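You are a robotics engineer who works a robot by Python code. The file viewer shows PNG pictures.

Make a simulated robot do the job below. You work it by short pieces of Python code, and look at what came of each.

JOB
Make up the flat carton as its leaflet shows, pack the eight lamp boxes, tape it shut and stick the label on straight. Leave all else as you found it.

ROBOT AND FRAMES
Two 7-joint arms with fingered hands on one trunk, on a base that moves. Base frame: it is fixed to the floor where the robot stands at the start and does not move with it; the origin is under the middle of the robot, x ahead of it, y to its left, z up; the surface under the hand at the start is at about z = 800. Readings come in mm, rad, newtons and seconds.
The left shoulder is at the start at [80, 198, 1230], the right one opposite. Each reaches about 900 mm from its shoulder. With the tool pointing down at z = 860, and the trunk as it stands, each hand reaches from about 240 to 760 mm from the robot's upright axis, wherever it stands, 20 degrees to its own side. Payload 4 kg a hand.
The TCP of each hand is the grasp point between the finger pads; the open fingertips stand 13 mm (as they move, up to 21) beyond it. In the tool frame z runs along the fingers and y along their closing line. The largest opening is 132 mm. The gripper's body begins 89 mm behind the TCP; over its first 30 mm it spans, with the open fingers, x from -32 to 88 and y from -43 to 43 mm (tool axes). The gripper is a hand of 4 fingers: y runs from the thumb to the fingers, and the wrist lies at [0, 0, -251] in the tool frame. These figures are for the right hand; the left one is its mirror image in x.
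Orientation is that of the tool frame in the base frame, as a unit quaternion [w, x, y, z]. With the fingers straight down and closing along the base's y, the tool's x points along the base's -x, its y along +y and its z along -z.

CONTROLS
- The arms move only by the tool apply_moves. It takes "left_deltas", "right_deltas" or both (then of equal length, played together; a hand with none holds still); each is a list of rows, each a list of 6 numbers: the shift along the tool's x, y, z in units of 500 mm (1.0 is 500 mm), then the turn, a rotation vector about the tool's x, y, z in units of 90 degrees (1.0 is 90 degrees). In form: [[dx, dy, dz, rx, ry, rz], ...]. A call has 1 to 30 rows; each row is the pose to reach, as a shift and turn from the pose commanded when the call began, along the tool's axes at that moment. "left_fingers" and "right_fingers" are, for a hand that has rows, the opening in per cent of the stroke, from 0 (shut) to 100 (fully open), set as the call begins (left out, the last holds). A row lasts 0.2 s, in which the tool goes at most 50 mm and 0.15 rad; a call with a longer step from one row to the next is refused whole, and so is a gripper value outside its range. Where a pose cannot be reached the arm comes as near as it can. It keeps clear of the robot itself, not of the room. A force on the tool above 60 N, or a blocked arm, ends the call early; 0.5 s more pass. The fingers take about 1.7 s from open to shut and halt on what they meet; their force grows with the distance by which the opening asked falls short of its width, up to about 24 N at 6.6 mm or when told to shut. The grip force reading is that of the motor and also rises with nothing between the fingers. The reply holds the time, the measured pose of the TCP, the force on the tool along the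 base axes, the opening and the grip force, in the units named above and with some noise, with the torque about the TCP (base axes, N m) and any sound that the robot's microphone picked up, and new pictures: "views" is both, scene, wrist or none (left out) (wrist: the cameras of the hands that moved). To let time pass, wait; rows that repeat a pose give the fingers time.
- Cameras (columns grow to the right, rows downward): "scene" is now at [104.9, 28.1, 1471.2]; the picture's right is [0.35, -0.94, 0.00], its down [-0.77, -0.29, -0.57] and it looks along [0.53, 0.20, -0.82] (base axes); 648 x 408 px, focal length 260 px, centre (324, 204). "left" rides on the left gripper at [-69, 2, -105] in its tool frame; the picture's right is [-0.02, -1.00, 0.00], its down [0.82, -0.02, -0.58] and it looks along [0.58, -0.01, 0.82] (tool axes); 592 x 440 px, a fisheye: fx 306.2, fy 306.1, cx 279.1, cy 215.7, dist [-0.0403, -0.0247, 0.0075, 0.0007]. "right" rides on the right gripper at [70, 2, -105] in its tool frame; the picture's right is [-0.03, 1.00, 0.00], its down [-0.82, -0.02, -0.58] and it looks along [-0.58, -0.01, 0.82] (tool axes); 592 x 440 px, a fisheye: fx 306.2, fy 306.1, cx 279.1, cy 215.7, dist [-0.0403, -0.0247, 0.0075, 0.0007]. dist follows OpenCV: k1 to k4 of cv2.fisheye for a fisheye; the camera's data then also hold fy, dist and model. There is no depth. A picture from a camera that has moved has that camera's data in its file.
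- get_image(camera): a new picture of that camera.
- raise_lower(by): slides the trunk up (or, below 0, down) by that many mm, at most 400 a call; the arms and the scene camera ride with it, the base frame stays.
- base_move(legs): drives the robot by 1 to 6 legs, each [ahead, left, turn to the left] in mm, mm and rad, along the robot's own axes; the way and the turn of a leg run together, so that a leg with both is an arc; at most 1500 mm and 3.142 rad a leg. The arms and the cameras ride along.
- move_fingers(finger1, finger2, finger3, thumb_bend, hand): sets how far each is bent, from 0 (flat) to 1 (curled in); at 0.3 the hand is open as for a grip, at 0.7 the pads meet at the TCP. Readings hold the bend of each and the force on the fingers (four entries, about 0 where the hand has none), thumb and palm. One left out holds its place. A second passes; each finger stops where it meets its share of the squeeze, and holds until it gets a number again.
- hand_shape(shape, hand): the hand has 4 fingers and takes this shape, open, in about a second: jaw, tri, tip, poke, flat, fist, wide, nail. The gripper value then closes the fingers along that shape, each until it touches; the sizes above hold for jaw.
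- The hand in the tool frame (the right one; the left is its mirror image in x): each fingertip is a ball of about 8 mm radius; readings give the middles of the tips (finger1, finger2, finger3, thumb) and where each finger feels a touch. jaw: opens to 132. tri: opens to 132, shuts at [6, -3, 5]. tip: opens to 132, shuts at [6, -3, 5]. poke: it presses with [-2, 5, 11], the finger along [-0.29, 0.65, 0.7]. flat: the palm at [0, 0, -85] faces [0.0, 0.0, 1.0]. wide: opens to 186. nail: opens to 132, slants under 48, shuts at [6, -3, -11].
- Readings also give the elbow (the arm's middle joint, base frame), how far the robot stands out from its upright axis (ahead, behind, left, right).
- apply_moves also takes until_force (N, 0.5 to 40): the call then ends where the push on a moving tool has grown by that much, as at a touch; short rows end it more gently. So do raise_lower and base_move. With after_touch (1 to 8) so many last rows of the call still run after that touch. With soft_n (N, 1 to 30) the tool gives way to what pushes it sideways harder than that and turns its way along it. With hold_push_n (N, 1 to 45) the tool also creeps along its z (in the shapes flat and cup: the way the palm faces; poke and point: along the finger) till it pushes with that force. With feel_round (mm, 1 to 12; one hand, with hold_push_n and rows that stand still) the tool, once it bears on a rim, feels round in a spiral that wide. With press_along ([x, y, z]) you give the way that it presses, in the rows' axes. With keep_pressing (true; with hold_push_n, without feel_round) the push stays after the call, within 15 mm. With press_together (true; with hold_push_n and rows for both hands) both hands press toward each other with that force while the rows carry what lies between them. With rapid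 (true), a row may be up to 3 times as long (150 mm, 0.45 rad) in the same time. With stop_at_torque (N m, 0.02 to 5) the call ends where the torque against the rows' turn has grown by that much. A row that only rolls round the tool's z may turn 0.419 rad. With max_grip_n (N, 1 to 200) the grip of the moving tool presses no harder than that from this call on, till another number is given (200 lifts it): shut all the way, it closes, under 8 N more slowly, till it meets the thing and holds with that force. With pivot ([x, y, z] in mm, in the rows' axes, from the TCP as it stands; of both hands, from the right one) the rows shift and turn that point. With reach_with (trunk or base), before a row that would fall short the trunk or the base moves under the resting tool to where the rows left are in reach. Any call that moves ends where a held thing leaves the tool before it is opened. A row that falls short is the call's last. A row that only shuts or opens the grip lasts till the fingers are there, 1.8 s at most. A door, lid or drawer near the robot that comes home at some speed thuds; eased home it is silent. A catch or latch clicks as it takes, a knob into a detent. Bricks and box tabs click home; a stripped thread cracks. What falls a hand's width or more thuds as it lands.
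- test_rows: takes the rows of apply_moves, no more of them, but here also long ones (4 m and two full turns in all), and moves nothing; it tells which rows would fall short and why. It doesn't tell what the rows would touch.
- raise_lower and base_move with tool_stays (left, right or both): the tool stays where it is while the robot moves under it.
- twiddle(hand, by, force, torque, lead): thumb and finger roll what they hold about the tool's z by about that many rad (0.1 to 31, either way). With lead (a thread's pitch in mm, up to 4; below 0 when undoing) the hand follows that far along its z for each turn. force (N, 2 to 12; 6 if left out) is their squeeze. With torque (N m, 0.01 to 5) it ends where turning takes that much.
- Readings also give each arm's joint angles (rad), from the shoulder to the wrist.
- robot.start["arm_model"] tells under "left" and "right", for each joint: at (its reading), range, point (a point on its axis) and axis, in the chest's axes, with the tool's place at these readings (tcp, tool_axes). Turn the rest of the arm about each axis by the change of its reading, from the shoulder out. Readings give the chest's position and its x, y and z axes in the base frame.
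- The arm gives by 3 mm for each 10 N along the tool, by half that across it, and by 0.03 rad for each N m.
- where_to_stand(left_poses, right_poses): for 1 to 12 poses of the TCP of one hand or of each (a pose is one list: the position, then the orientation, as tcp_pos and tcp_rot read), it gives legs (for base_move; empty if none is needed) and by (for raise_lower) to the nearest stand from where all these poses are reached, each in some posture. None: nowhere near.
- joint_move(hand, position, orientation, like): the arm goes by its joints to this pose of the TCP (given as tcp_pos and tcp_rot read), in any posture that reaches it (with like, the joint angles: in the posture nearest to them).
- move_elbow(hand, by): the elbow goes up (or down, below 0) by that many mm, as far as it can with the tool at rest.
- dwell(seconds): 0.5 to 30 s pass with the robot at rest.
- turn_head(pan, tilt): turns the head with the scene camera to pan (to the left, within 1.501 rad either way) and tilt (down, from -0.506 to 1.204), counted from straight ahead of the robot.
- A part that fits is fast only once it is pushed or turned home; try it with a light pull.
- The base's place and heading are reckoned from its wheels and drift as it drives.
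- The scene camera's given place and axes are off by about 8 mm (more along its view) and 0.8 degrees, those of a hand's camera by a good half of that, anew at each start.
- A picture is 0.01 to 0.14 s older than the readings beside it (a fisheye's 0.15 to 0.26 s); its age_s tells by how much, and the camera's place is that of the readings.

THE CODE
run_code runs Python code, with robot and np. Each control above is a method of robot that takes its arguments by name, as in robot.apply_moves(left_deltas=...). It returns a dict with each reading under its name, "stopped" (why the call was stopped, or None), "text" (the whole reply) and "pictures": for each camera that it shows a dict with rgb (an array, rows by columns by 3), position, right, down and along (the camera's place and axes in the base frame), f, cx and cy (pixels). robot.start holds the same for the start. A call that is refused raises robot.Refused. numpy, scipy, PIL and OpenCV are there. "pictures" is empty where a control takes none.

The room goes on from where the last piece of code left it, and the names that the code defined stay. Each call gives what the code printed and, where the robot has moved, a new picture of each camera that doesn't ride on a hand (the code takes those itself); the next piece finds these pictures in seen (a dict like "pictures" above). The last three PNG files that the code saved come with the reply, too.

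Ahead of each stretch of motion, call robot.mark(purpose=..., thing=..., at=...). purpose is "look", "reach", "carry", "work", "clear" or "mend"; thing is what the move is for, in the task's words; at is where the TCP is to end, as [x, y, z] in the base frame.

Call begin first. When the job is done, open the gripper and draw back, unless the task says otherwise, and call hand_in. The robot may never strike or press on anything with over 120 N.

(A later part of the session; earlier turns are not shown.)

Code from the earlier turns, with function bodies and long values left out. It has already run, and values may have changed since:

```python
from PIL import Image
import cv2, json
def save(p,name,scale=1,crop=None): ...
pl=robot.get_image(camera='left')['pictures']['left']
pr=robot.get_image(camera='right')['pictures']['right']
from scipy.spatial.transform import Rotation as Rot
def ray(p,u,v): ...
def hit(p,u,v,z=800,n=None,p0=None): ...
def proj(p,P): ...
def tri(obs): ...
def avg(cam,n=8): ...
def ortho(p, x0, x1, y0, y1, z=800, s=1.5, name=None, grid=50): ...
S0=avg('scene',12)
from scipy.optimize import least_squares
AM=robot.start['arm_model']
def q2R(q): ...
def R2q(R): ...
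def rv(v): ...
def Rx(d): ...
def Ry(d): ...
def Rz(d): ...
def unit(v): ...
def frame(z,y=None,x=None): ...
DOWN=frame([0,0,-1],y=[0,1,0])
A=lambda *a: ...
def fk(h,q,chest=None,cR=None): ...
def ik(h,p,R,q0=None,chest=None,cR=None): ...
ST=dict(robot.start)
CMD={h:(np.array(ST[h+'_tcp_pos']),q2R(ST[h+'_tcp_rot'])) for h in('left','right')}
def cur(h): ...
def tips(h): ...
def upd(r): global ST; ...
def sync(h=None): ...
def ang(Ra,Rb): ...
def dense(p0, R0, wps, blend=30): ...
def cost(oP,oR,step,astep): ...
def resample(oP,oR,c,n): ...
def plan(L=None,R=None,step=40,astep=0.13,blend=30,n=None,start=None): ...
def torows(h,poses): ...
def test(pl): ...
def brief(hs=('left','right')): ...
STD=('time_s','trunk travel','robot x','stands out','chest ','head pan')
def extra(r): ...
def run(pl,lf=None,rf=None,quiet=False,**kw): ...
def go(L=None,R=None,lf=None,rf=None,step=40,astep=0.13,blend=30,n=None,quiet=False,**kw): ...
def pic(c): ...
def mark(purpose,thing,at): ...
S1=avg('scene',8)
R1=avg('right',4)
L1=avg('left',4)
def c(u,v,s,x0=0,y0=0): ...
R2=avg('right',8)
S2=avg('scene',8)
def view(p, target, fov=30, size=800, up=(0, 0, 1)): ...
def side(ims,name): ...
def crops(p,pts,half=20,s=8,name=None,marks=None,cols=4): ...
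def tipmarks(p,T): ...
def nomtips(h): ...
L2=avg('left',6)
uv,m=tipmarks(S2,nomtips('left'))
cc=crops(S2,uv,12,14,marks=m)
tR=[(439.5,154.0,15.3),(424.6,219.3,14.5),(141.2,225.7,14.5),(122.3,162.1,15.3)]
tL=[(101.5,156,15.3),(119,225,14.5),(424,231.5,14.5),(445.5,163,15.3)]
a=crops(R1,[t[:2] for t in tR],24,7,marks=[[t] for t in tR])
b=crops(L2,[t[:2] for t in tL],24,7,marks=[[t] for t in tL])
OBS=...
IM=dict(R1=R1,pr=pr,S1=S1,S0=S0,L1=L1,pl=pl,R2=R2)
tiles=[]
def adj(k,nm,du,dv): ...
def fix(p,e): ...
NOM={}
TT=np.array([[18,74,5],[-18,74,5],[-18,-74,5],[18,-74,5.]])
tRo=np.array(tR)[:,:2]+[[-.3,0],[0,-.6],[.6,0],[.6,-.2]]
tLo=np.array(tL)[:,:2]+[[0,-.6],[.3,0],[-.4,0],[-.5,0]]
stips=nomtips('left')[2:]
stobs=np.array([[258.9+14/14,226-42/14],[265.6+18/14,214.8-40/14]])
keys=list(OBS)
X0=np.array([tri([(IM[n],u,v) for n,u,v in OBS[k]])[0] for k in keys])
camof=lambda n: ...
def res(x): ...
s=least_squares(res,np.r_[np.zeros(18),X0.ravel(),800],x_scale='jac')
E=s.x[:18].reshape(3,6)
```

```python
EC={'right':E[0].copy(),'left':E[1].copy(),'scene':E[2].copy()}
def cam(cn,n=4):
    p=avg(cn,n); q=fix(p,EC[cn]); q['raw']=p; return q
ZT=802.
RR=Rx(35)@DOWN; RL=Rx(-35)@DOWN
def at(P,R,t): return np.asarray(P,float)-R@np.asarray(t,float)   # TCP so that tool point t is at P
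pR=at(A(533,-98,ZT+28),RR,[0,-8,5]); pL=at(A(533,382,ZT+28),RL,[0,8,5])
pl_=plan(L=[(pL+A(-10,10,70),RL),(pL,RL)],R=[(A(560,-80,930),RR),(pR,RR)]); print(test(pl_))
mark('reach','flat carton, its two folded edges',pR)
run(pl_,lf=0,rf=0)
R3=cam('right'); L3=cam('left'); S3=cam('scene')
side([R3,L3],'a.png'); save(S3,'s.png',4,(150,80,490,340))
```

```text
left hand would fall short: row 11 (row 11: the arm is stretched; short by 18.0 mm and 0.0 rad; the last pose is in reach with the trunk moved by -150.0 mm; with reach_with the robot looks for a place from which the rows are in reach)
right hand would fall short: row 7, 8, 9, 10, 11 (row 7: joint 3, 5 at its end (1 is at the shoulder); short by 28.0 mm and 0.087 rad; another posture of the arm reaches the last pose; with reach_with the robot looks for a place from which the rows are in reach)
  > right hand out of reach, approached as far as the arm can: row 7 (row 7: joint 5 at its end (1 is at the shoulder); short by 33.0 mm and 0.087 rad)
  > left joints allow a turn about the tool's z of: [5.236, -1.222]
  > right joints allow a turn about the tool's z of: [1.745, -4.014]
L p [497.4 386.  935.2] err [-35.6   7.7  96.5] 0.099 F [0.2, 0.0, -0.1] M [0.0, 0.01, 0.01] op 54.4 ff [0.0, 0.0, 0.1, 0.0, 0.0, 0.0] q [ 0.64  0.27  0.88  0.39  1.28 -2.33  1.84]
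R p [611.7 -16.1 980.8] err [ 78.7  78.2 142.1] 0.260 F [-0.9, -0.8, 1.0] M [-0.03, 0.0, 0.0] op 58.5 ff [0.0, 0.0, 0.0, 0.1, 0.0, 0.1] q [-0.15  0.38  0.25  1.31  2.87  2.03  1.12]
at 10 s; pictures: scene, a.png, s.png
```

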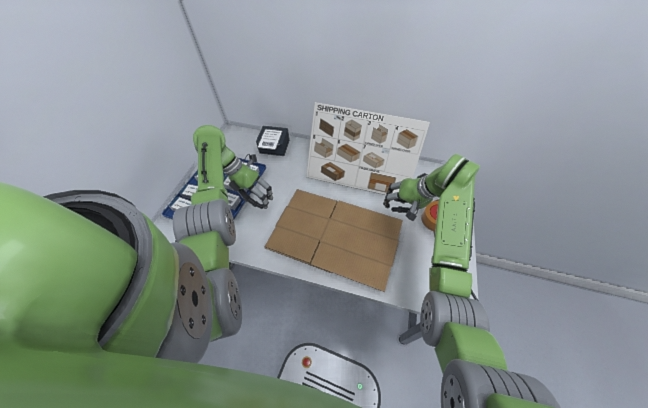

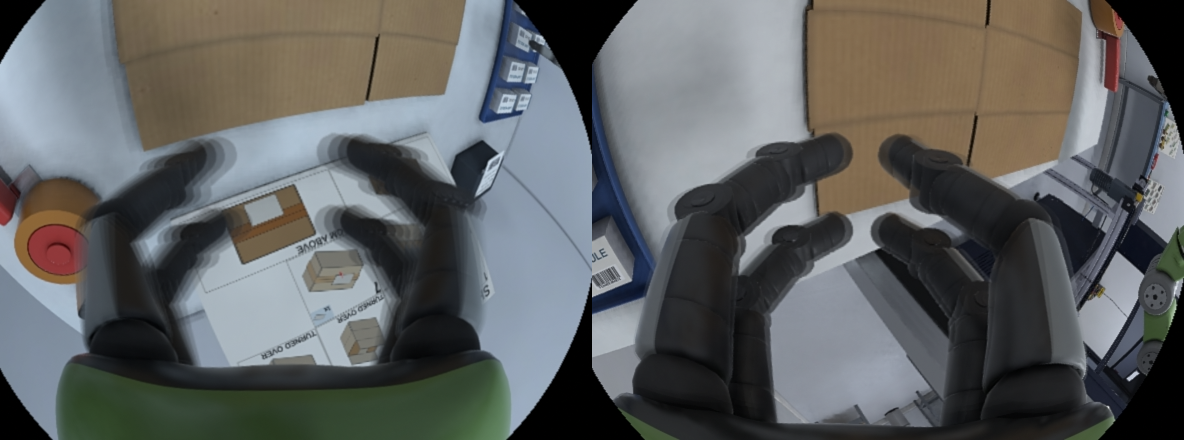

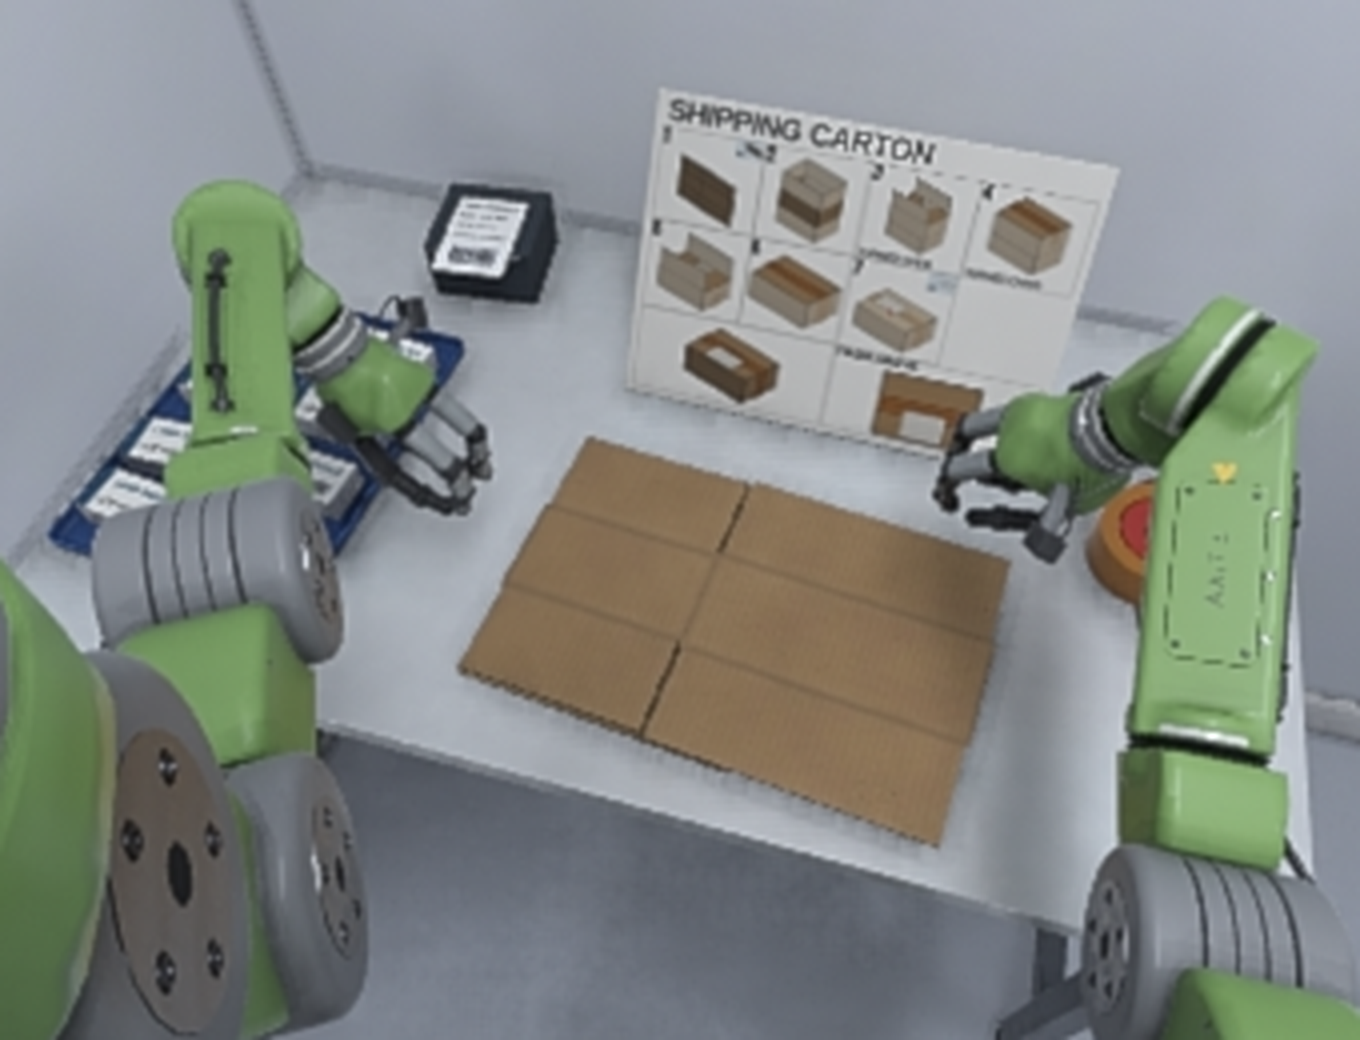

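```python
r=upd(robot.dwell(seconds=0.5)); sync(); brief(); print(ST['chest position'],ST['robot x, y, heading'],ST['stands out'])
# analytic IK: planar arm + three-roll wrist
def make_ik(h):
    m=AM[h]; at0=np.array(m['at']); pts=np.array(m['point']); ax=np.array([unit(a) for a in m['axis']])
    z=np.zeros(7); I=np.eye(3)
    p,Rt,P=fk(h,z,np.zeros(3),I)
    # axes at zero
    Rr=np.eye(3); axs=[]
    for i in range(7):
        axs.append(Rr@ax[i]); Rr=Rr@rv(ax[i]*(0-at0[i]))
    return dict(P=P,ax=np.array(axs),p=p,Rt=Rt)
Z={h:make_ik(h) for h in('left','right')}
for h in Z: print(h,Z[h]['P'].round(1),Z[h]['ax'].round(3),Z[h]['p'].round(1),Z[h]['Rt'].round(3),sep='\n')
```

```text
L p [497.4 386.  935.2] err [0. 0. 0.] 0.000 F [0.5, -0.5, -0.4] M [0.0, -0.02, 0.0] op 0.1 ff [0.1, 0.0, 0.0, 0.1, 0.1, 0.0] q [ 0.64  0.28  0.88  0.39  1.28 -2.33  1.84]
R p [611.7 -16.1 980.8] err [0. 0. 0.] 0.000 F [0.4, -0.2, 0.4] M [0.01, -0.01, 0.03] op 0.1 ff [0.1, 0.1, 0.1, 0.0, 0.0, 0.1] q [-0.15  0.38  0.25  1.31  2.87  2.03  1.12]
[5.2, 2.1, 1398.0] [-2.0, -3.2, 0.0] [642.0, 275.0, 567.0, 275.0]
left
[[ 7.830e+01  1.967e+02  1.004e+02]
 [ 7.850e+01  1.967e+02  4.000e-01]
 [ 7.860e+01  1.968e+02 -1.676e+02]
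 [ 1.149e+02  1.969e+02 -3.355e+02]
 [ 7.890e+01  1.970e+02 -4.332e+02]
 [ 7.910e+01  1.971e+02 -6.406e+02]
 [ 7.920e+01  1.973e+02 -7.106e+02]]
[[-0.001 -0.001  1.   ]
 [-0.    -1.    -0.001]
 [-0.    -1.    -0.001]
 [-0.    -1.    -0.001]
 [-0.001 -0.001  1.   ]
 [-0.001 -0.866  0.5  ]
 [-0.001 -0.001  1.   ]]
[  79.4  197.4 -891.9]
[[-0.     1.     0.001]
 [ 1.     0.     0.001]
 [ 0.001  0.001 -1.   ]]
right
[[ 7.830e+01 -1.984e+02  1.002e+02]
 [ 7.850e+01 -1.983e+02  1.000e-01]
 [ 7.870e+01 -1.982e+02 -1.678e+02]
 [ 1.148e+02 -1.981e+02 -3.357e+02]
 [ 7.890e+01 -1.981e+02 -4.334e+02]
 [ 7.910e+01 -1.979e+02 -6.409e+02]
 [ 7.920e+01 -1.978e+02 -7.109e+02]]
[[ 0.001  0.001 -1.   ]
 [ 0.    -1.    -0.001]
 [ 0.    -1.    -0.001]
 [ 0.    -1.    -0.001]
 [ 0.001  0.001 -1.   ]
 [ 0.001 -0.866 -0.501]
 [ 0.001  0.001 -1.   ]]
[  79.5 -197.7 -892.3]
[[-0.     1.     0.001]
 [ 1.     0.     0.001]
 [ 0.001  0.001 -1.   ]]
at 10 s; pictures: scene
```

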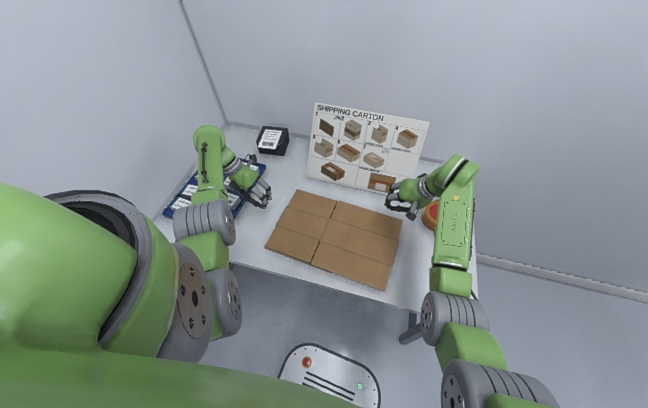

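```python
LO,HI=np.array(AM['left']['range']).T
RT0=np.array([[0,1,0],[1,0,0],[0,0,-1.]])
def wrap(a): return (a+np.pi)%(2*np.pi)-np.pi
def sols(h,p,R,stand=None,na=90):
    # stand=(x,y,heading,chest z); returns array of joint vectors (any, also past limits)
    if stand is None: stand=standnow()
    B=rv([0,0,stand[2]]); sg=1 if h=='left' else -1
    p=B.T@(np.asarray(p)-A(stand[0],stand[1],stand[3])); R=B.T@R
    W=p-251*R[:,2]-A(78.5,197.5*sg,0)
    psi=np.arctan2(W[1],W[0]); r=np.hypot(W[0],W[1]); z=W[2]
    a4=np.linspace(-0.3,3.0,na)
    r2=r-(-36*np.cos(a4)+305*np.sin(a4)); z2=z-(-36*np.sin(a4)-305*np.cos(a4))
    l1=168; l2=np.hypot(36,168); off=np.arctan2(36,168); d=np.hypot(r2,z2)
    cs=(d*d-l1*l1-l2*l2)/(2*l1*l2); ok=np.abs(cs)<1
    if not ok.any(): return np.zeros((0,7))
    a4,r2,z2,cs=a4[ok],r2[ok],z2[ok],cs[ok]
    k=A(0,0,sg); a6=A(0,-.866,.5*sg); a6=unit(a6)
    F=rv([0,0,psi])@Rot.from_rotvec(np.outer(a4,[0,-1,0])).as_matrix()
    Wm=np.transpose(F,(0,2,1))@R@RT0.T; Wk=Wm@k
    c6=np.clip((Wk@k-.25)/.75,-1,1); out=[]
    for el in(1,-1):
        e=el*np.arccos(cs); q3=e-off
        q2=np.arctan2(r2,-z2)-np.arctan2(l2*np.sin(e),l1+l2*np.cos(e)); q4=a4-q2-q3
        for b in(1,-1):
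            q6=b*np.arccos(c6); M6=Rot.from_rotvec(np.outer(q6,a6)).as_matrix(); v=M6@k
            q5=wrap(sg*(np.arctan2(Wk[:,1],Wk[:,0])-np.arctan2(v[:,1],v[:,0])))
            M=np.transpose(Rot.from_rotvec(np.outer(q5,k)).as_matrix()@M6,(0,2,1))@Wm
            q7=sg*np.arctan2(M[:,1,0],M[:,0,0])
            out.append(np.column_stack([np.full_like(q2,psi*sg),q2,q3,q4,q5,q6,q7]))
    return np.vstack(out)
def standnow():
    cx=np.array(ST['chest axes'])[0]
    return (ST['chest position'][0],ST['chest position'][1],float(np.arctan2(cx[1],cx[0])),ST['chest position'][2])
def marg(Q): return np.minimum(Q-LO,HI-Q).min(-1)
def best(h,p,R,stand=None,br=None):
    Q=sols(h,p,R,stand); out={}
    for b in(1,-1):
        q=Q[Q[:,5]*b>0] if len(Q) else Q
        if len(q)==0: out[b]=(-9,None); continue
        m=marg(q); i=m.argmax(); out[b]=(round(float(m[i]),2),q[i].round(2))
    return out if br is None else out[br]
for h in('left','right'):
    Q=sols(h,*cur(h),na=400); q=np.array(ST[h+'_joint angles']); print(q,Q[np.abs(Q-q).sum(1).argmin()].round(2))
def track(h,poses,q0,stand=None,jump=0.5):
    # widest-margin continuous joint path (dynamic programming); returns margin and path
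    prevQ=np.array([q0]); prevM=np.array([9.]); hist=[]
    for i,(p,R) in enumerate(poses):
        Q=sols(h,p,R,stand,na=60)
        if len(Q)==0: return -9,i
        m=marg(Q); keep=m>-0.3; Q=Q[keep]; m=m[keep]
        if len(Q)==0: return -8,i
        D=np.abs(Q[:,None]-prevQ[None]).max(-1)
        M=np.where(D<jump,prevM[None]-1e-3*D,-99); j=M.argmax(1); Mm=np.minimum(M.max(1),m+0.0)
        if Mm.max()<-50: return -7,i
        hist.append((Q,j)); prevQ,prevM=Q,Mm
    i=prevM.argmax(); mm=prevM[i]; path=[]
    for Q,j in hist[::-1]: path.append(Q[i]); i=j[i]
    return round(float(mm),2),np.array(path[::-1]).round(2)
for stand in[(5,2,0,1398),(60,190,0,1398),(60,190,0,1300),(100,150,0,1350)]:
    print(stand)
    for nm,h,p,R in[('C0','right',pR,RR),('C1','right',A(533,107,985),Rx(55)@DOWN),('A','left',pL,RL),('gun','right',A(610,-255,830),DOWN),('Lside','left',A(533,362,960),Rx(-90)@DOWN),('Rside','right',A(533,107,960),Rx(90)@DOWN)]:
        print('  ',nm,best(h,p,R,stand))
```

```text
[ 0.642  0.276  0.876  0.391  1.283 -2.328  1.841] [ 0.64  0.27  0.87  0.41  1.28 -2.33  1.85]
[-0.152  0.377  0.251  1.312  2.873  2.03   1.122] [-0.15  0.38  0.24  1.32  2.87  2.03  1.11]
(5, 2, 0, 1398)
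   C0 {1: (-0.08, array([ 0.09,  0.11,  1.08, -0.05, -2.95,  1.52,  0.8 ])), -1: (0.79, array([ 0.09,  0.2 ,  0.34,  0.94,  1.21, -1.88, -1.1 ]))}
   C1 {1: (0.21, array([-0.21, -0.05,  1.19,  0.34, -2.65,  1.61,  1.14])), -1: (0.97, array([-0.21,  0.11,  0.59,  1.01,  1.49, -1.78, -0.79]))}
   A {1: (-9, None), -1: (-9, None)}
   gun {1: (0.25, array([0.11, 0.6 , 0.11, 0.73, 2.61, 1.73, 0.93])), -1: (0.56, array([ 0.11,  0.6 ,  0.11,  0.73,  0.53, -1.73, -1.15]))}
   Lside {1: (-9, None), -1: (-9, None)}
   Rside {1: (0.47, array([-0.11,  0.48,  0.02,  0.65, -2.07,  1.77,  0.6 ])), -1: (0.47, array([-0.11,  0.48,  0.02,  0.65,  2.17, -1.77, -1.45]))}
(60, 190, 0, 1398)
   C0 {1: (0.02, array([ 0.53,  0.39, -0.04,  1.17,  2.84,  2.29,  0.26])), -1: (0.68, array([ 0.53,  0.18,  0.45,  0.81,  1.3 , -2.19, -1.32]))}
   C1 {1: (-0.02, array([ 0.23, -0.35,  1.63,  0.09, -2.88,  2.  ,  0.61])), -1: (0.58, array([ 0.23, -0.25,  1.  ,  0.92,  1.79, -2.28, -0.8 ]))}
   A {1: (-0.11, array([ 0.33,  0.13,  0.21,  1.21,  2.97,  2.17, -2.61])), -1: (0.79, array([ 0.33, -0.03,  0.59,  0.91,  1.28, -2.07,  1.95]))}
   gun {1: (0.25, array([0.48, 0.65, 0.03, 0.76, 2.61, 1.73, 0.55])), -1: (0.57, array([ 0.48,  0.58,  0.23,  0.6 ,  0.51, -1.69, -1.54]))}
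   Lside {1: (-0.06, array([ 0.52,  1.1 , -0.41,  0.01, -2.92,  2.43,  2.84])), -1: (0.17, array([ 0.52,  0.43,  0.32,  0.29,  2.43, -2.7 ,  2.12]))}
   Rside {1: (0.26, array([ 0.33,  0.36, -0.09,  0.99, -2.6 ,  2.42,  0.32])), -1: (0.47, array([ 0.33,  0.15,  0.49,  0.51,  2.33, -2.39, -1.11]))}
(60, 190, 0, 1300)
   C0 {1: (0.22, array([0.53, 0.03, 0.77, 0.91, 2.64, 2.6 , 0.13])), -1: (0.46, array([ 0.53, -0.06,  1.08,  0.58,  1.46, -2.41, -1.09]))}
   C1 {1: (-0.13, array([0.23, 0.2 , 0.18, 1.76, 2.99, 2.84, 0.68])), -1: (0.36, array([ 0.23, -0.32,  1.24,  0.96,  2.01, -2.51, -0.44]))}
   A {1: (0.18, array([ 0.33,  0.07,  0.36,  1.42,  2.69,  2.63, -2.77])), -1: (0.54, array([ 0.33, -0.24,  1.08,  0.82,  1.45, -2.32,  2.21]))}
   gun {1: (0.51, array([0.48, 0.56, 0.14, 1.07, 2.35, 2.22, 0.3 ])), -1: (0.73, array([ 0.48,  0.42,  0.52,  0.76,  0.72, -2.1 , -1.34]))}
   Lside {1: (-0.16, array([ 0.52,  0.12,  1.15, -0.13, -3.02,  2.78,  3.01])), -1: (0.02, array([ 0.52,  0.07,  1.09,  0.06,  2.65, -2.84,  2.45]))}
   Rside {1: (0.35, array([ 0.33,  0.1 ,  0.28,  1.21, -2.51,  2.45,  0.65])), -1: (0.43, array([ 0.33, -0.16,  1.05,  0.48,  2.44, -2.43, -0.85]))}
(100, 150, 0, 1350)
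   C0 {1: (0.23, array([0.49, 0.13, 0.11, 1.5 , 2.63, 2.63, 0.16])), -1: (0.59, array([ 0.49, -0.27,  1.07,  0.72,  1.36, -2.26, -1.2 ]))}
   C1 {1: (-0.04, array([ 0.14, -0.7 ,  1.68,  0.6 , -2.9 ,  2.1 ,  0.79])), -1: (0.52, array([ 0.14, -0.43,  1.03,  1.25,  1.87, -2.34, -0.55]))}
   A {1: (0.12, array([ 0.46, -0.05,  0.43,  1.32,  2.73,  2.52, -2.88])), -1: (0.58, array([ 0.46, -0.28,  1.  ,  0.84,  1.39, -2.28,  2.01]))}
   gun {1: (0.47, array([0.45, 0.34, 0.2 , 1.2 , 2.39, 2.16, 0.37])), -1: (0.81, array([ 0.45,  0.18,  0.59,  0.9 ,  0.69, -2.05, -1.33]))}
   Lside {1: (-0.28, array([ 0.64,  0.22,  0.96, -0.18,  2.76,  3.14,  2.46])), -1: (-0.28, array([ 0.64,  0.22,  0.96, -0.18,  2.76, -3.14,  2.46]))}
   Rside {1: (0.41, array([ 0.27,  0.  ,  0.18,  1.29, -2.45,  2.32,  0.62])), -1: (0.52, array([ 0.27, -0.29,  0.94,  0.64,  2.34, -2.31, -1.01]))}
at 10 s; pictures: none, as the robot has not moved
```

```python
def reach_ok(pl):
    t=test(pl); ok='fall short' not in t
    if not ok: print('NOT RUN:',t)
    return ok
def go(L=None,R=None,lf=None,rf=None,step=40,astep=0.13,blend=30,n=None,quiet=False,check=True,**kw):
    pl=plan(L,R,step,astep,blend,n)
    if check and not reach_ok(pl): raise RuntimeError('out of reach')
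    return run(pl,lf,rf,quiet,**kw)
pt=A(470,-265,975); b=best('right',pt,RR); print(b)
mark('reach','flat carton, its right folded edge',pt+A(70,170,0))
r=upd(robot.joint_move(hand='right',position=list(pt),orientation=R2q(RR),like=[float(x) for x in b[-1][1]])); extra(r); CMD['right']=(pt,RR); brief(); print(ST['chest position'])
```

```text
{1: (0.21, array([ 0.51, -0.14,  1.1 ,  0.78,  2.62,  2.65,  0.14])), -1: (0.36, array([ 0.51, -0.19,  1.28,  0.57,  1.56, -2.51, -0.95]))}
L p [497.8 385.1 937.1] err [ 0.4 -0.9  1.9] 0.000 F [-0.7, 1.2, -0.2] M [0.02, -0.01, 0.01] op 0.1 ff [0.0, 0.0, 0.0, 0.0, 0.1, 0.0] q [ 0.64  0.28  0.86  0.39  1.28 -2.32  1.83]
R p [ 470.  -265.2  976. ] err [ 0.  -0.2  1. ] 0.004 F [0.9, -0.2, 0.0] M [0.03, -0.03, 0.01] op 0.1 ff [0.0, 0.0, 0.0, 0.0, 0.0, 0.1] q [ 0.5  -0.07  0.89  0.98  1.85 -2.8  -0.61]
[2.1, 1.3, 1401.1]
at 19 s; pictures: scene
```

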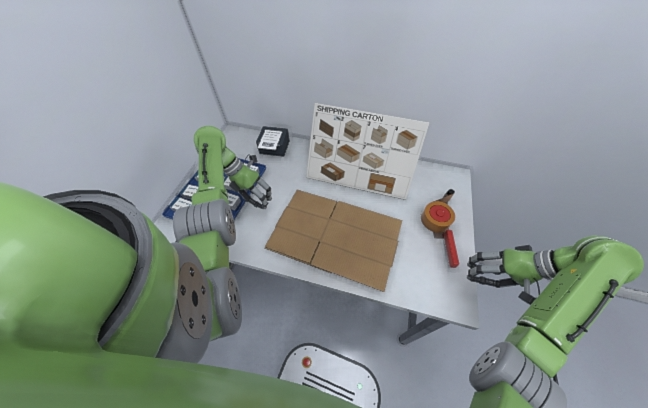

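```python
R4=cam('right',6); S4=cam('scene',8); L4=cam('left',4)
side([view(R4,A(680,-215,830),50,750),view(S4,A(690,-215,830),24,750)],'a.png')
save(R4,'r.png',2)
```

```text
at 19 s; pictures: a.png, r.png
```

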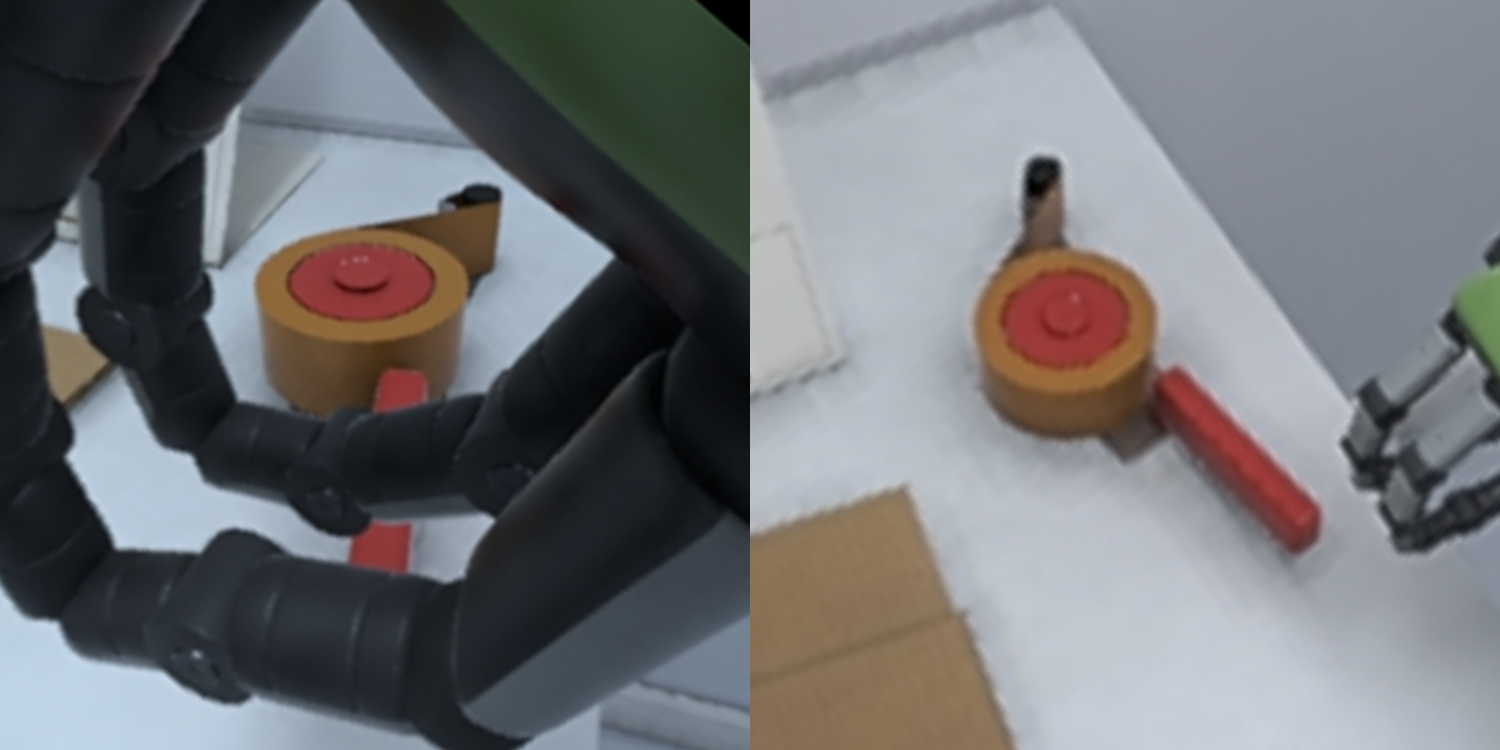

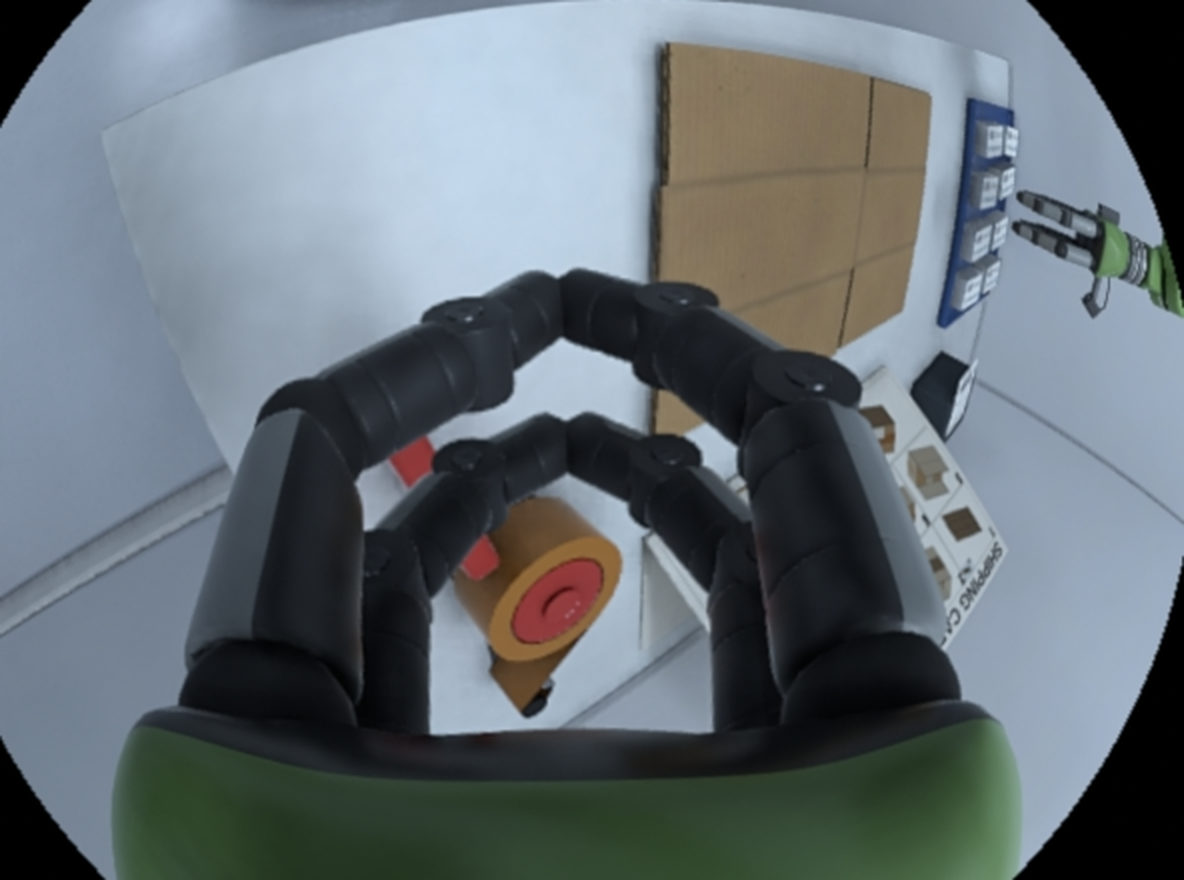

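```python
def totool(h,p):
    P,R=cur(h); q=dict(p); q['position']=R.T@(p['position']-P)
    for k in('right','down','along'): q[k]=R.T@p[k]
    return q
T4=totool('right',R4)
for u,v in[(466,316),(680,297),(818,384),(292,410)]: print(hit(T4,*c(u,v,2),n=A(1,0,0),p0=A(28,0,0)).round(1))
mark('reach','flat carton',A(540,-95,975))
r=upd(robot.base_move(legs=[[70,170,0]],tool_stays='left')); extra(r); sync(); brief(); print(ST['robot x, y, heading'],ST['chest position'])
r=upd(robot.hand_shape(shape='flat',hand='left')); r=upd(robot.hand_shape(shape='flat',hand='right')); extra(r)
print(ST['left_fingertips'],ST['right_fingertips'],ST['right_bend'],ST['right_opening'])
R5=cam('right'); L5=cam('left'); S5=cam('scene',8)
side([R5,L5],'a.png'); ortho(S5,300,950,-400,850,808,1.1,'o.png')
```

```text
[ 28.  -14.7 -22.8]
[ 28.   20.5 -17.4]
[ 28.   34.7 -46.1]
[ 28.  -35.2 -48.6]
L p [496.8 383.6 936.4] err [0. 0. 0.] 0.000 F [-0.7, -0.1, 0.9] M [0.01, 0.0, -0.02] op 0.1 ff [0.0, 0.1, 0.0, 0.0, 0.1, 0.0] q [ 0.39 -0.54  1.41  0.76  1.3  -2.26  2.08]
R p [537.2 -95.8 974.4] err [0. 0. 0.] 0.000 F [-0.5, -0.6, 0.3] M [-0.02, 0.02, -0.03] op 0.1 ff [0.0, 0.1, 0.1, 0.1, 0.0, 0.0] q [ 0.5  -0.07  0.9   0.97  1.85 -2.81 -0.6 ]
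[72.1, 168.0, -0.003] [71.2, 171.5, 1399.8]
[[-18.9, 34.5, 16.6], [18.8, 9.1, 14.1], [18.3, -9.1, 14.0], [-17.6, 23.6, 2.3]] [[18.9, 29.4, 16.2], [-18.4, 9.2, 13.8], [-17.3, -9.0, 13.8], [17.3, 20.6, 3.6]] [0.53, 0.64, 0.64, 0.73] 0.1
at 25 s; pictures: scene, a.png, o.png
```

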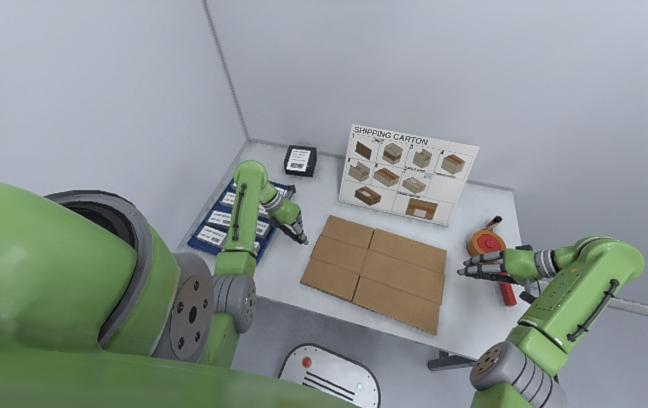

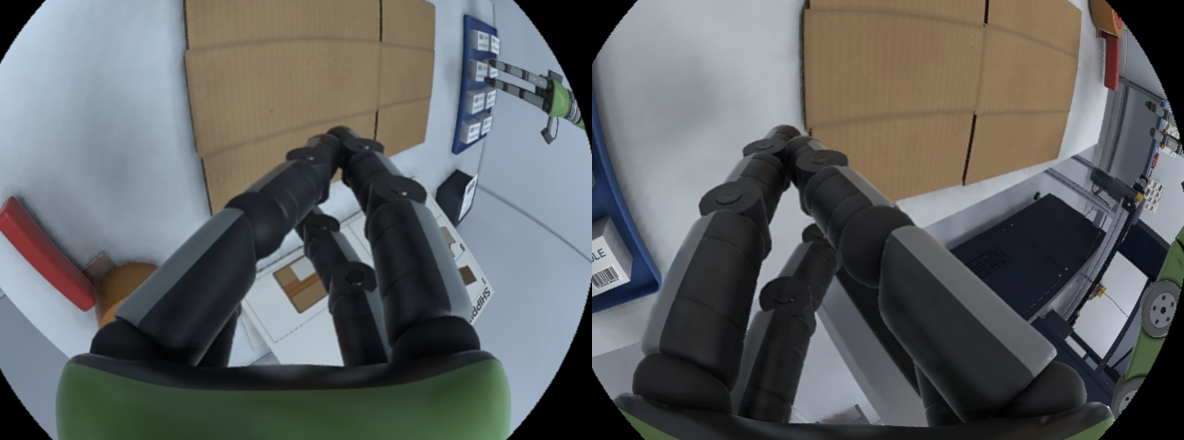

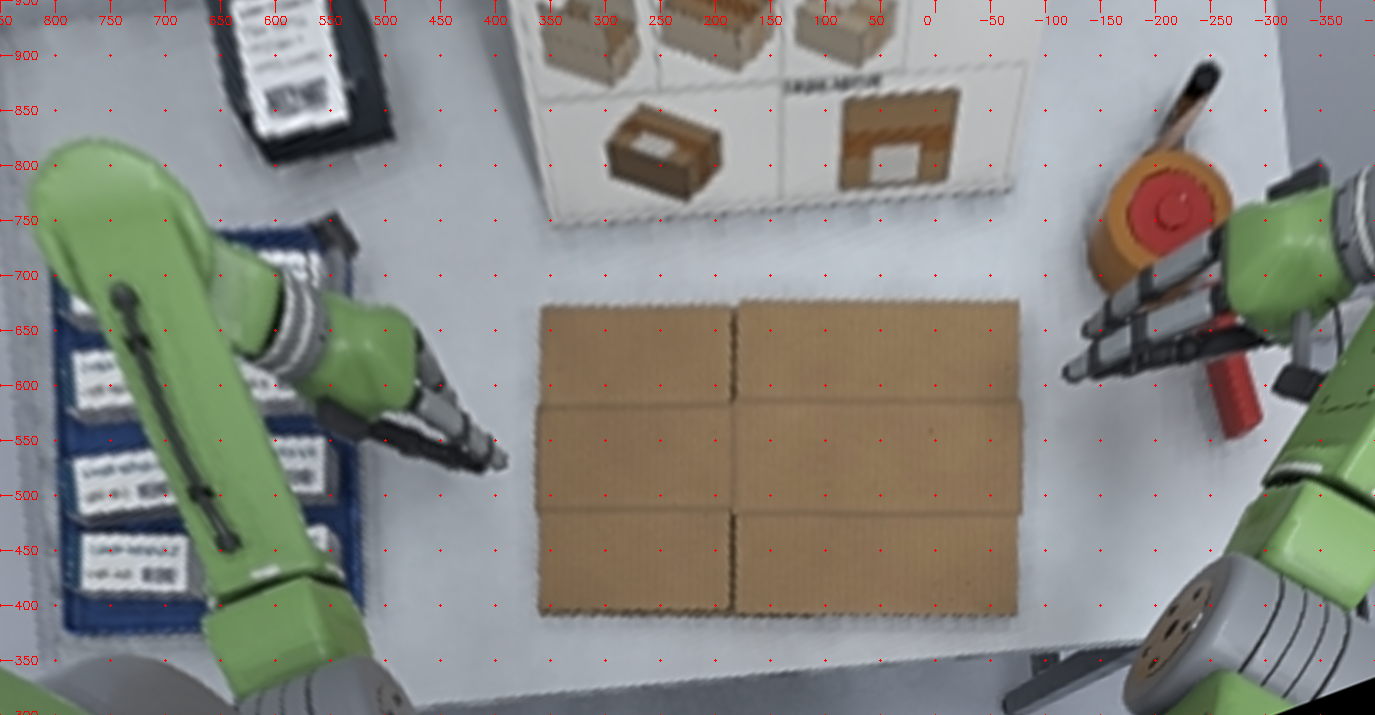

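```python
mark('reach','flat carton, its two folded edges',A(533,-70,850))
upd(robot.hand_shape(shape='jaw',hand='left')); upd(robot.hand_shape(shape='jaw',hand='right'))
RR=Rx(45)@DOWN; RL=DOWN
pR=at(A(533,-96,ZT+18),RR,[0,-38,5]); pL=at(A(533,380,ZT+18),RL,[0,-57.5,5])
print(best('left',pL,RL),best('right',pR,RR))
go(L=[(pL+A(0,0,45),RL),(pL,RL)],R=[(pR+A(0,-5,45),RR),(pR,RR)],lf=75,rf=45,n=7)
print(tips('left').round(1),tips('right').round(1),ST['chest position'])
R6=cam('right'); L6=cam('left')
side([R6,L6],'a.png')
```

```text
{1: (0.43, array([ 0.19,  0.16, -0.03,  1.58,  2.42,  2.1 , -2.47])), -1: (0.92, array([ 0.19, -0.18,  0.69,  1.08,  0.63, -1.94,  2.02]))} {1: (-0.11, array([0.52, 0.22, 0.25, 0.97, 2.98, 2.32, 0.24])), -1: (0.64, array([ 0.52,  0.11,  0.57,  0.69,  1.47, -2.22, -1.3 ]))}
  > left joints allow a turn about the tool's z of: [5.061, -1.047]
  > right joints allow a turn about the tool's z of: [4.538, -1.745]
L p [535.3 439.  824.4] err [ 2.3  1.5 -0.6] 0.003 F [0.6, 0.0, 0.8] M [0.0, -0.02, 0.0] op 98.5 ff [0.0, 0.0, 0.1, 0.1, 0.0, 0.0] q [ 0.18 -0.3   1.01  0.78  0.57 -1.81  1.95]
R p [531.4 -72.4 851.7] err [-1.6  0.3  1.3] 0.002 F [0.0, 0.5, 0.3] M [-0.03, -0.02, -0.01] op 58.8 ff [0.0, 0.0, 0.1, 0.1, 0.0, 0.0] q [ 0.52  0.16  0.38  0.89  1.53 -2.31 -1.21]
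[[553.  496.5 819.9]
 [516.9 497.1 819.7]
 [517.1 381.8 819. ]
 [552.8 380.9 818.4]] [[513.  -43.2 874.8]
 [549.6 -41.8 872.9]
 [549.8 -94.4 820.8]
 [513.1 -95.7 821.5]] [72.0, 168.9, 1398.5]
at 29 s; pictures: scene, a.png
```

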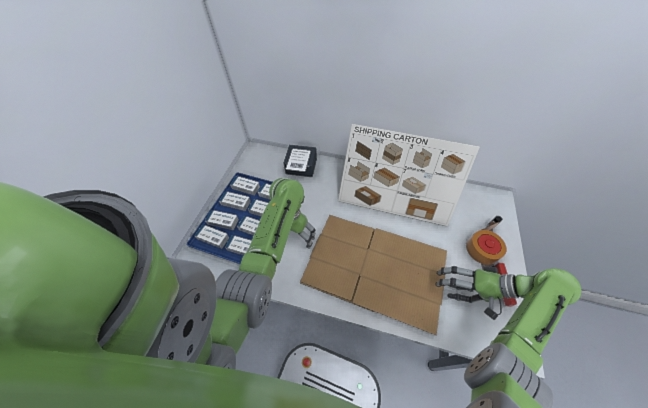

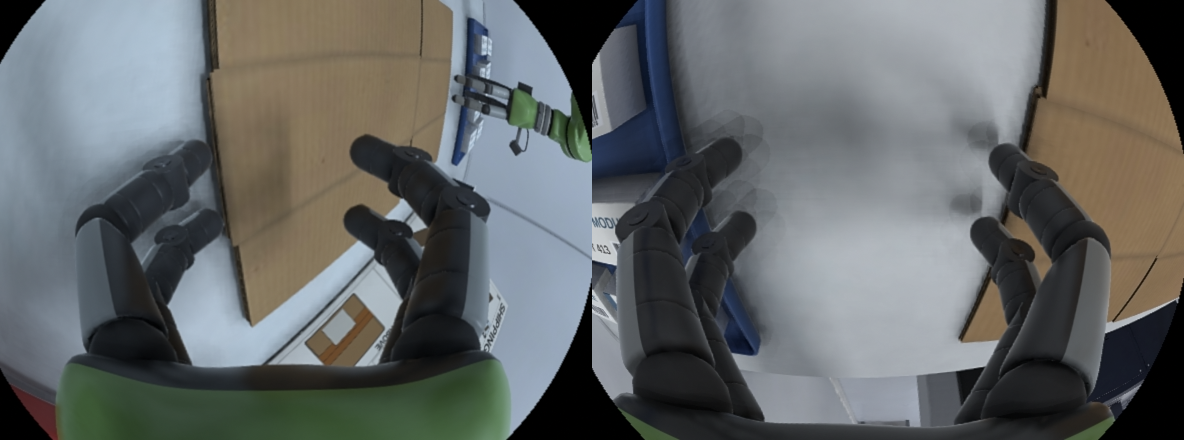

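```python
T6=totool('right',R6)
print('45%',[hit(T6,u,v,n=A(1,0,0),p0=A(28,0,0)).round(1) for u,v in[(413,153),(470,200),(172,163)]])
T1=fix(NOM['right'],EC['right'])
print('100%',[hit(T1,*c(u,v,2),n=A(1,0,0),p0=A(28,0,0)).round(1) for u,v in[(925,322),(955,408),(202,343)]])
print('0%',[hit(T1,*c(u,v,2),n=A(1,0,0),p0=A(28,0,0)).round(1) for u,v in[(466,316),(680,297),(818,384)]])
def rel(h,d,R=None): return (CMD[h][0]+np.asarray(d,float),CMD[h][1] if R is None else R)
mark('reach','flat carton, its two folded edges',CMD['left'][0]+A(0,0,-10))
go(L=[rel('left',[0,0,-16])],step=2,until_force=2.0)
print(tips('left').round(1))
```

```text
45% [array([ 28. ,  46.4, -20.3]), array([ 28. ,  53.1, -51.2]), array([ 28. , -36.8, -24.3])]
100% [array([ 28. ,  68.2, -22.3]), array([ 28. ,  56.7, -51.3]), array([ 28. , -67.3, -23.1])]
0% [array([ 28. , -15.7, -21. ]), array([ 28. ,  20.8, -15. ]), array([ 28. ,  35.6, -44.9])]
  > left joints allow a turn about the tool's z of: [5.061, -1.047]
  > stopped in row 7 (left hand): the force on the tool changed by as much as was asked; the commanded pose now lies on the row's line, as far along as the tool got
STOPPED stopped in row 7 (left hand): the force on the tool changed by as much as was asked; the commanded pose now lies on the row's line, as far along as the tool got
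L p [533.2 439.  814.2] err [0. 0. 0.] 0.000 F [-0.2, -0.2, -0.5] M [0.0, 0.02, -0.03] op 98.5 ff [0.0, 0.1, 0.1, 0.0, 0.1, 0.0] q [ 0.19 -0.28  0.98  0.77  0.55 -1.77  1.93]
[[550.9 496.5 809.7]
 [514.8 497.1 809.5]
 [515.  381.8 808.8]
 [550.7 380.9 808.2]]
at 31 s; pictures: scene
```

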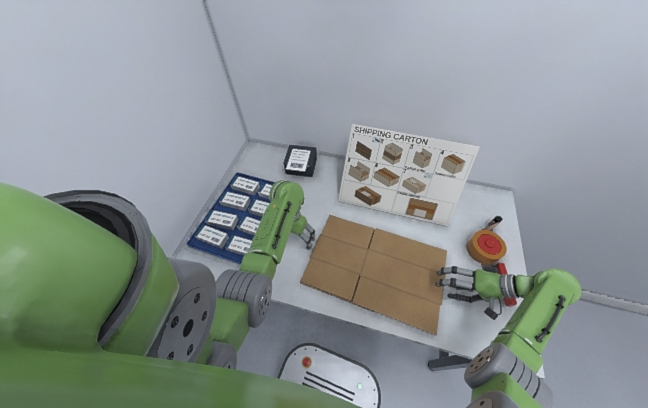

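```python
def run(pl,lf=None,rf=None,quiet=False,**kw):
    N=len(next(iter(pl.values()))); nch=int(np.ceil(N/30)); edges=np.linspace(0,N,nch+1).round().astype(int)
    for a,b in zip(edges[:-1],edges[1:]):
        args={h+'_deltas':torows(h,v[a:b]) for h,v in pl.items()}
        if a==0:
            if lf is not None: args['left_fingers']=float(lf)
            if rf is not None: args['right_fingers']=float(rf)
        st={h:CMD[h] for h in pl}
        r=upd(robot.apply_moves(**args,**kw))
        for h,v in pl.items(): CMD[h]=v[b-1]
        short='out of reach' in r['text']
        if not quiet or r['stopped'] or short: extra(r)
        if any(k in kw for k in('soft_n','hold_push_n')) or short:
            for h in pl: sync(h)
        elif r['stopped']:
            for h,v in pl.items():
                seq=[st[h]]+list(v[a:b]); p,R=cur(h); bst=None
                for (pa,Ra),(pb,Rb) in zip(seq[:-1],seq[1:]):
                    w=Rot.from_matrix(Ra.T@Rb).as_rotvec()
                    for t in np.linspace(0,1,21):
                        pp=pa+(pb-pa)*t; Rr=Ra@rv(w*t); d=np.linalg.norm(pp-p)+100*ang(Rr,R)
                        if bst is None or d<bst[0]: bst=(d,pp,Rr)
                CMD[h]=(bst[1],bst[2])
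        if r['stopped'] or short: print('STOPPED'); break
    if not quiet: brief(list(pl))
    return r
def extra(r):
    for l in r['text'].split('\n'):
        if l.startswith(STD) or 'joints allow a turn' in l: continue
        if any(l.startswith(h+'_'+k) for h in('left','right') for k in('tcp_','contact_force','moment','opening','grasp_force','shape','bend','finger forces','fingertips','joint angles','elbow')): continue
        print('  >',l)
CMD['left']=(A(533,437.5,813.8),DOWN)
ZT=800.5
mark('reach','flat carton, its two folded edges',CMD['right'][0]+A(0,8,-11))
go(L=[rel('left',[0,-9,0])],R=[rel('right',[0,6,-15])],step=2,until_force=2.0)
print(tips('left').round(1),tips('right').round(1))
R7=cam('right'); L7=cam('left')
side([view(R7,A(533,-80,808),40,700),view(L7,A(533,364,808),40,700)],'a.png')
```

```text
> left_touch: [[-19.1, 62.4, 14.9], -, [17.9, -60.7, 14.9], -]
  > right_touch: [-, -, -, [18.8, -40.5, 14.1]]
  > stopped in row 9 (right hand): the force on the tool changed by as much as was asked; the commanded pose now lies on the row's line, as far along as the tool got
STOPPED
L p [532.  429.8 815.1] err [-1.   0.   1.3] 0.004 F [-0.3, 0.1, 2.3] M [0.01, -0.03, -0.02] op 98.7 ff [0.7, 0.0, 0.5, 0.1, 0.0, 0.0] q [ 0.17 -0.29  0.99  0.77  0.55 -1.77  1.96]
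R p [531.1 -68.1 838.2] err [-1.9 -0.3 -0.1] 0.003 F [-0.8, -1.1, 1.4] M [-0.06, 0.05, -0.02] op 58.6 ff [0.0, 0.1, 0.0, 0.0, 1.2, 0.0] q [ 0.51  0.18  0.34  0.88  1.49 -2.25 -1.26]
[[549.5 487.9 810.1]
 [513.6 487.9 810.4]
 [513.8 372.6 809.6]
 [549.5 371.7 809.1]] [[512.7 -39.  861.4]
 [549.3 -37.5 859.4]
 [549.4 -90.  807.3]
 [512.7 -91.4 808. ]]
at 34 s; pictures: scene, a.png
```

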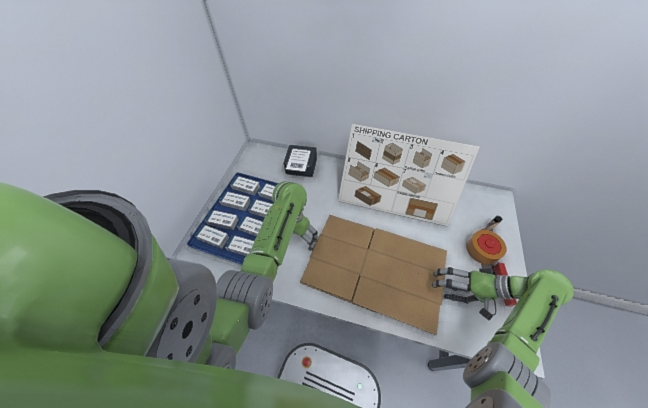

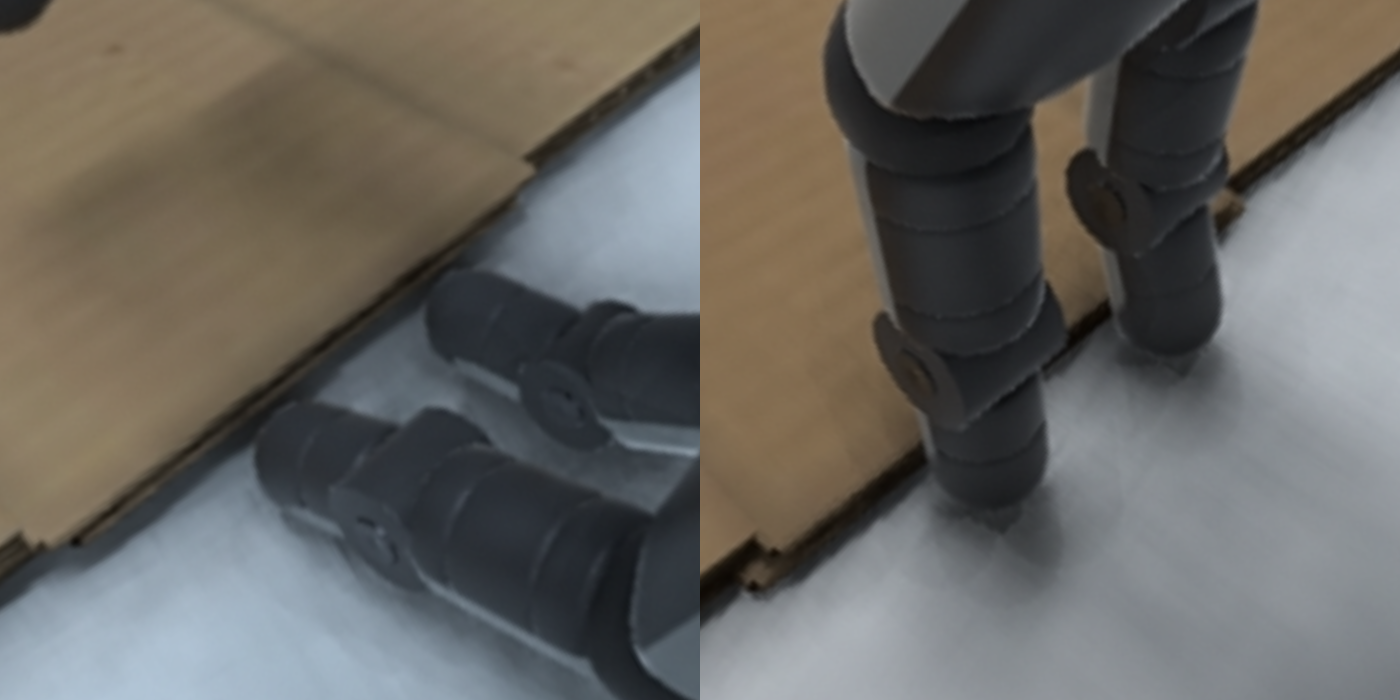

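```python
mark('work','flat carton: press its folds together',CMD['right'][0]+A(0,8,0))
pl_=plan(L=[rel('left',[0,-0.5,1.0]),rel('left',[0,-1,1.0])],R=[rel('right',[0,1,1.0]),rel('right',[0,12,1.0])],step=1.5,blend=0)
run(pl_,until_force=5.0)
print(tips('left').round(1),tips('right').round(1))
R7=cam('right'); L7=cam('left')
side([view(R7,A(533,-80,808),40,700),view(L7,A(533,364,808),40,700)],'a.png')
```

```text
> left_touch: [-, -, [18.3, -64.1, 9.2], [-17.6, -64.1, 9.3]]
  > right_touch: [-, -, [-18.2, -34.5, 9.6], [17.7, -38.8, 12.0]]
L p [533.4 429.6 815.9] err [0.4 0.8 1.1] 0.003 F [0.1, 2.2, 0.3] M [-0.01, 0.03, -0.01] op 98.4 ff [0.0, 0.0, 1.0, 0.1, 0.6, 0.1] q [ 0.17 -0.29  0.99  0.77  0.55 -1.78  1.96]
R p [532.3 -55.6 839.8] err [-0.7  0.2  0.5] 0.008 F [0.4, -3.4, 2.3] M [-0.12, 0.04, 0.05] op 59.8 ff [0.0, 0.0, 1.0, 0.0, 3.3, 0.1] q [ 0.49  0.15  0.36  0.91  1.49 -2.24 -1.24]
[[551.1 486.3 810.8]
 [515.  487.7 811.2]
 [515.2 372.4 810.5]
 [552.  372.5 810.2]] [[513.9 -26.3 862.7]
 [550.5 -24.8 860.8]
 [549.9 -79.6 808. ]
 [514.3 -78.  809.2]]
at 36 s; pictures: scene, a.png
```

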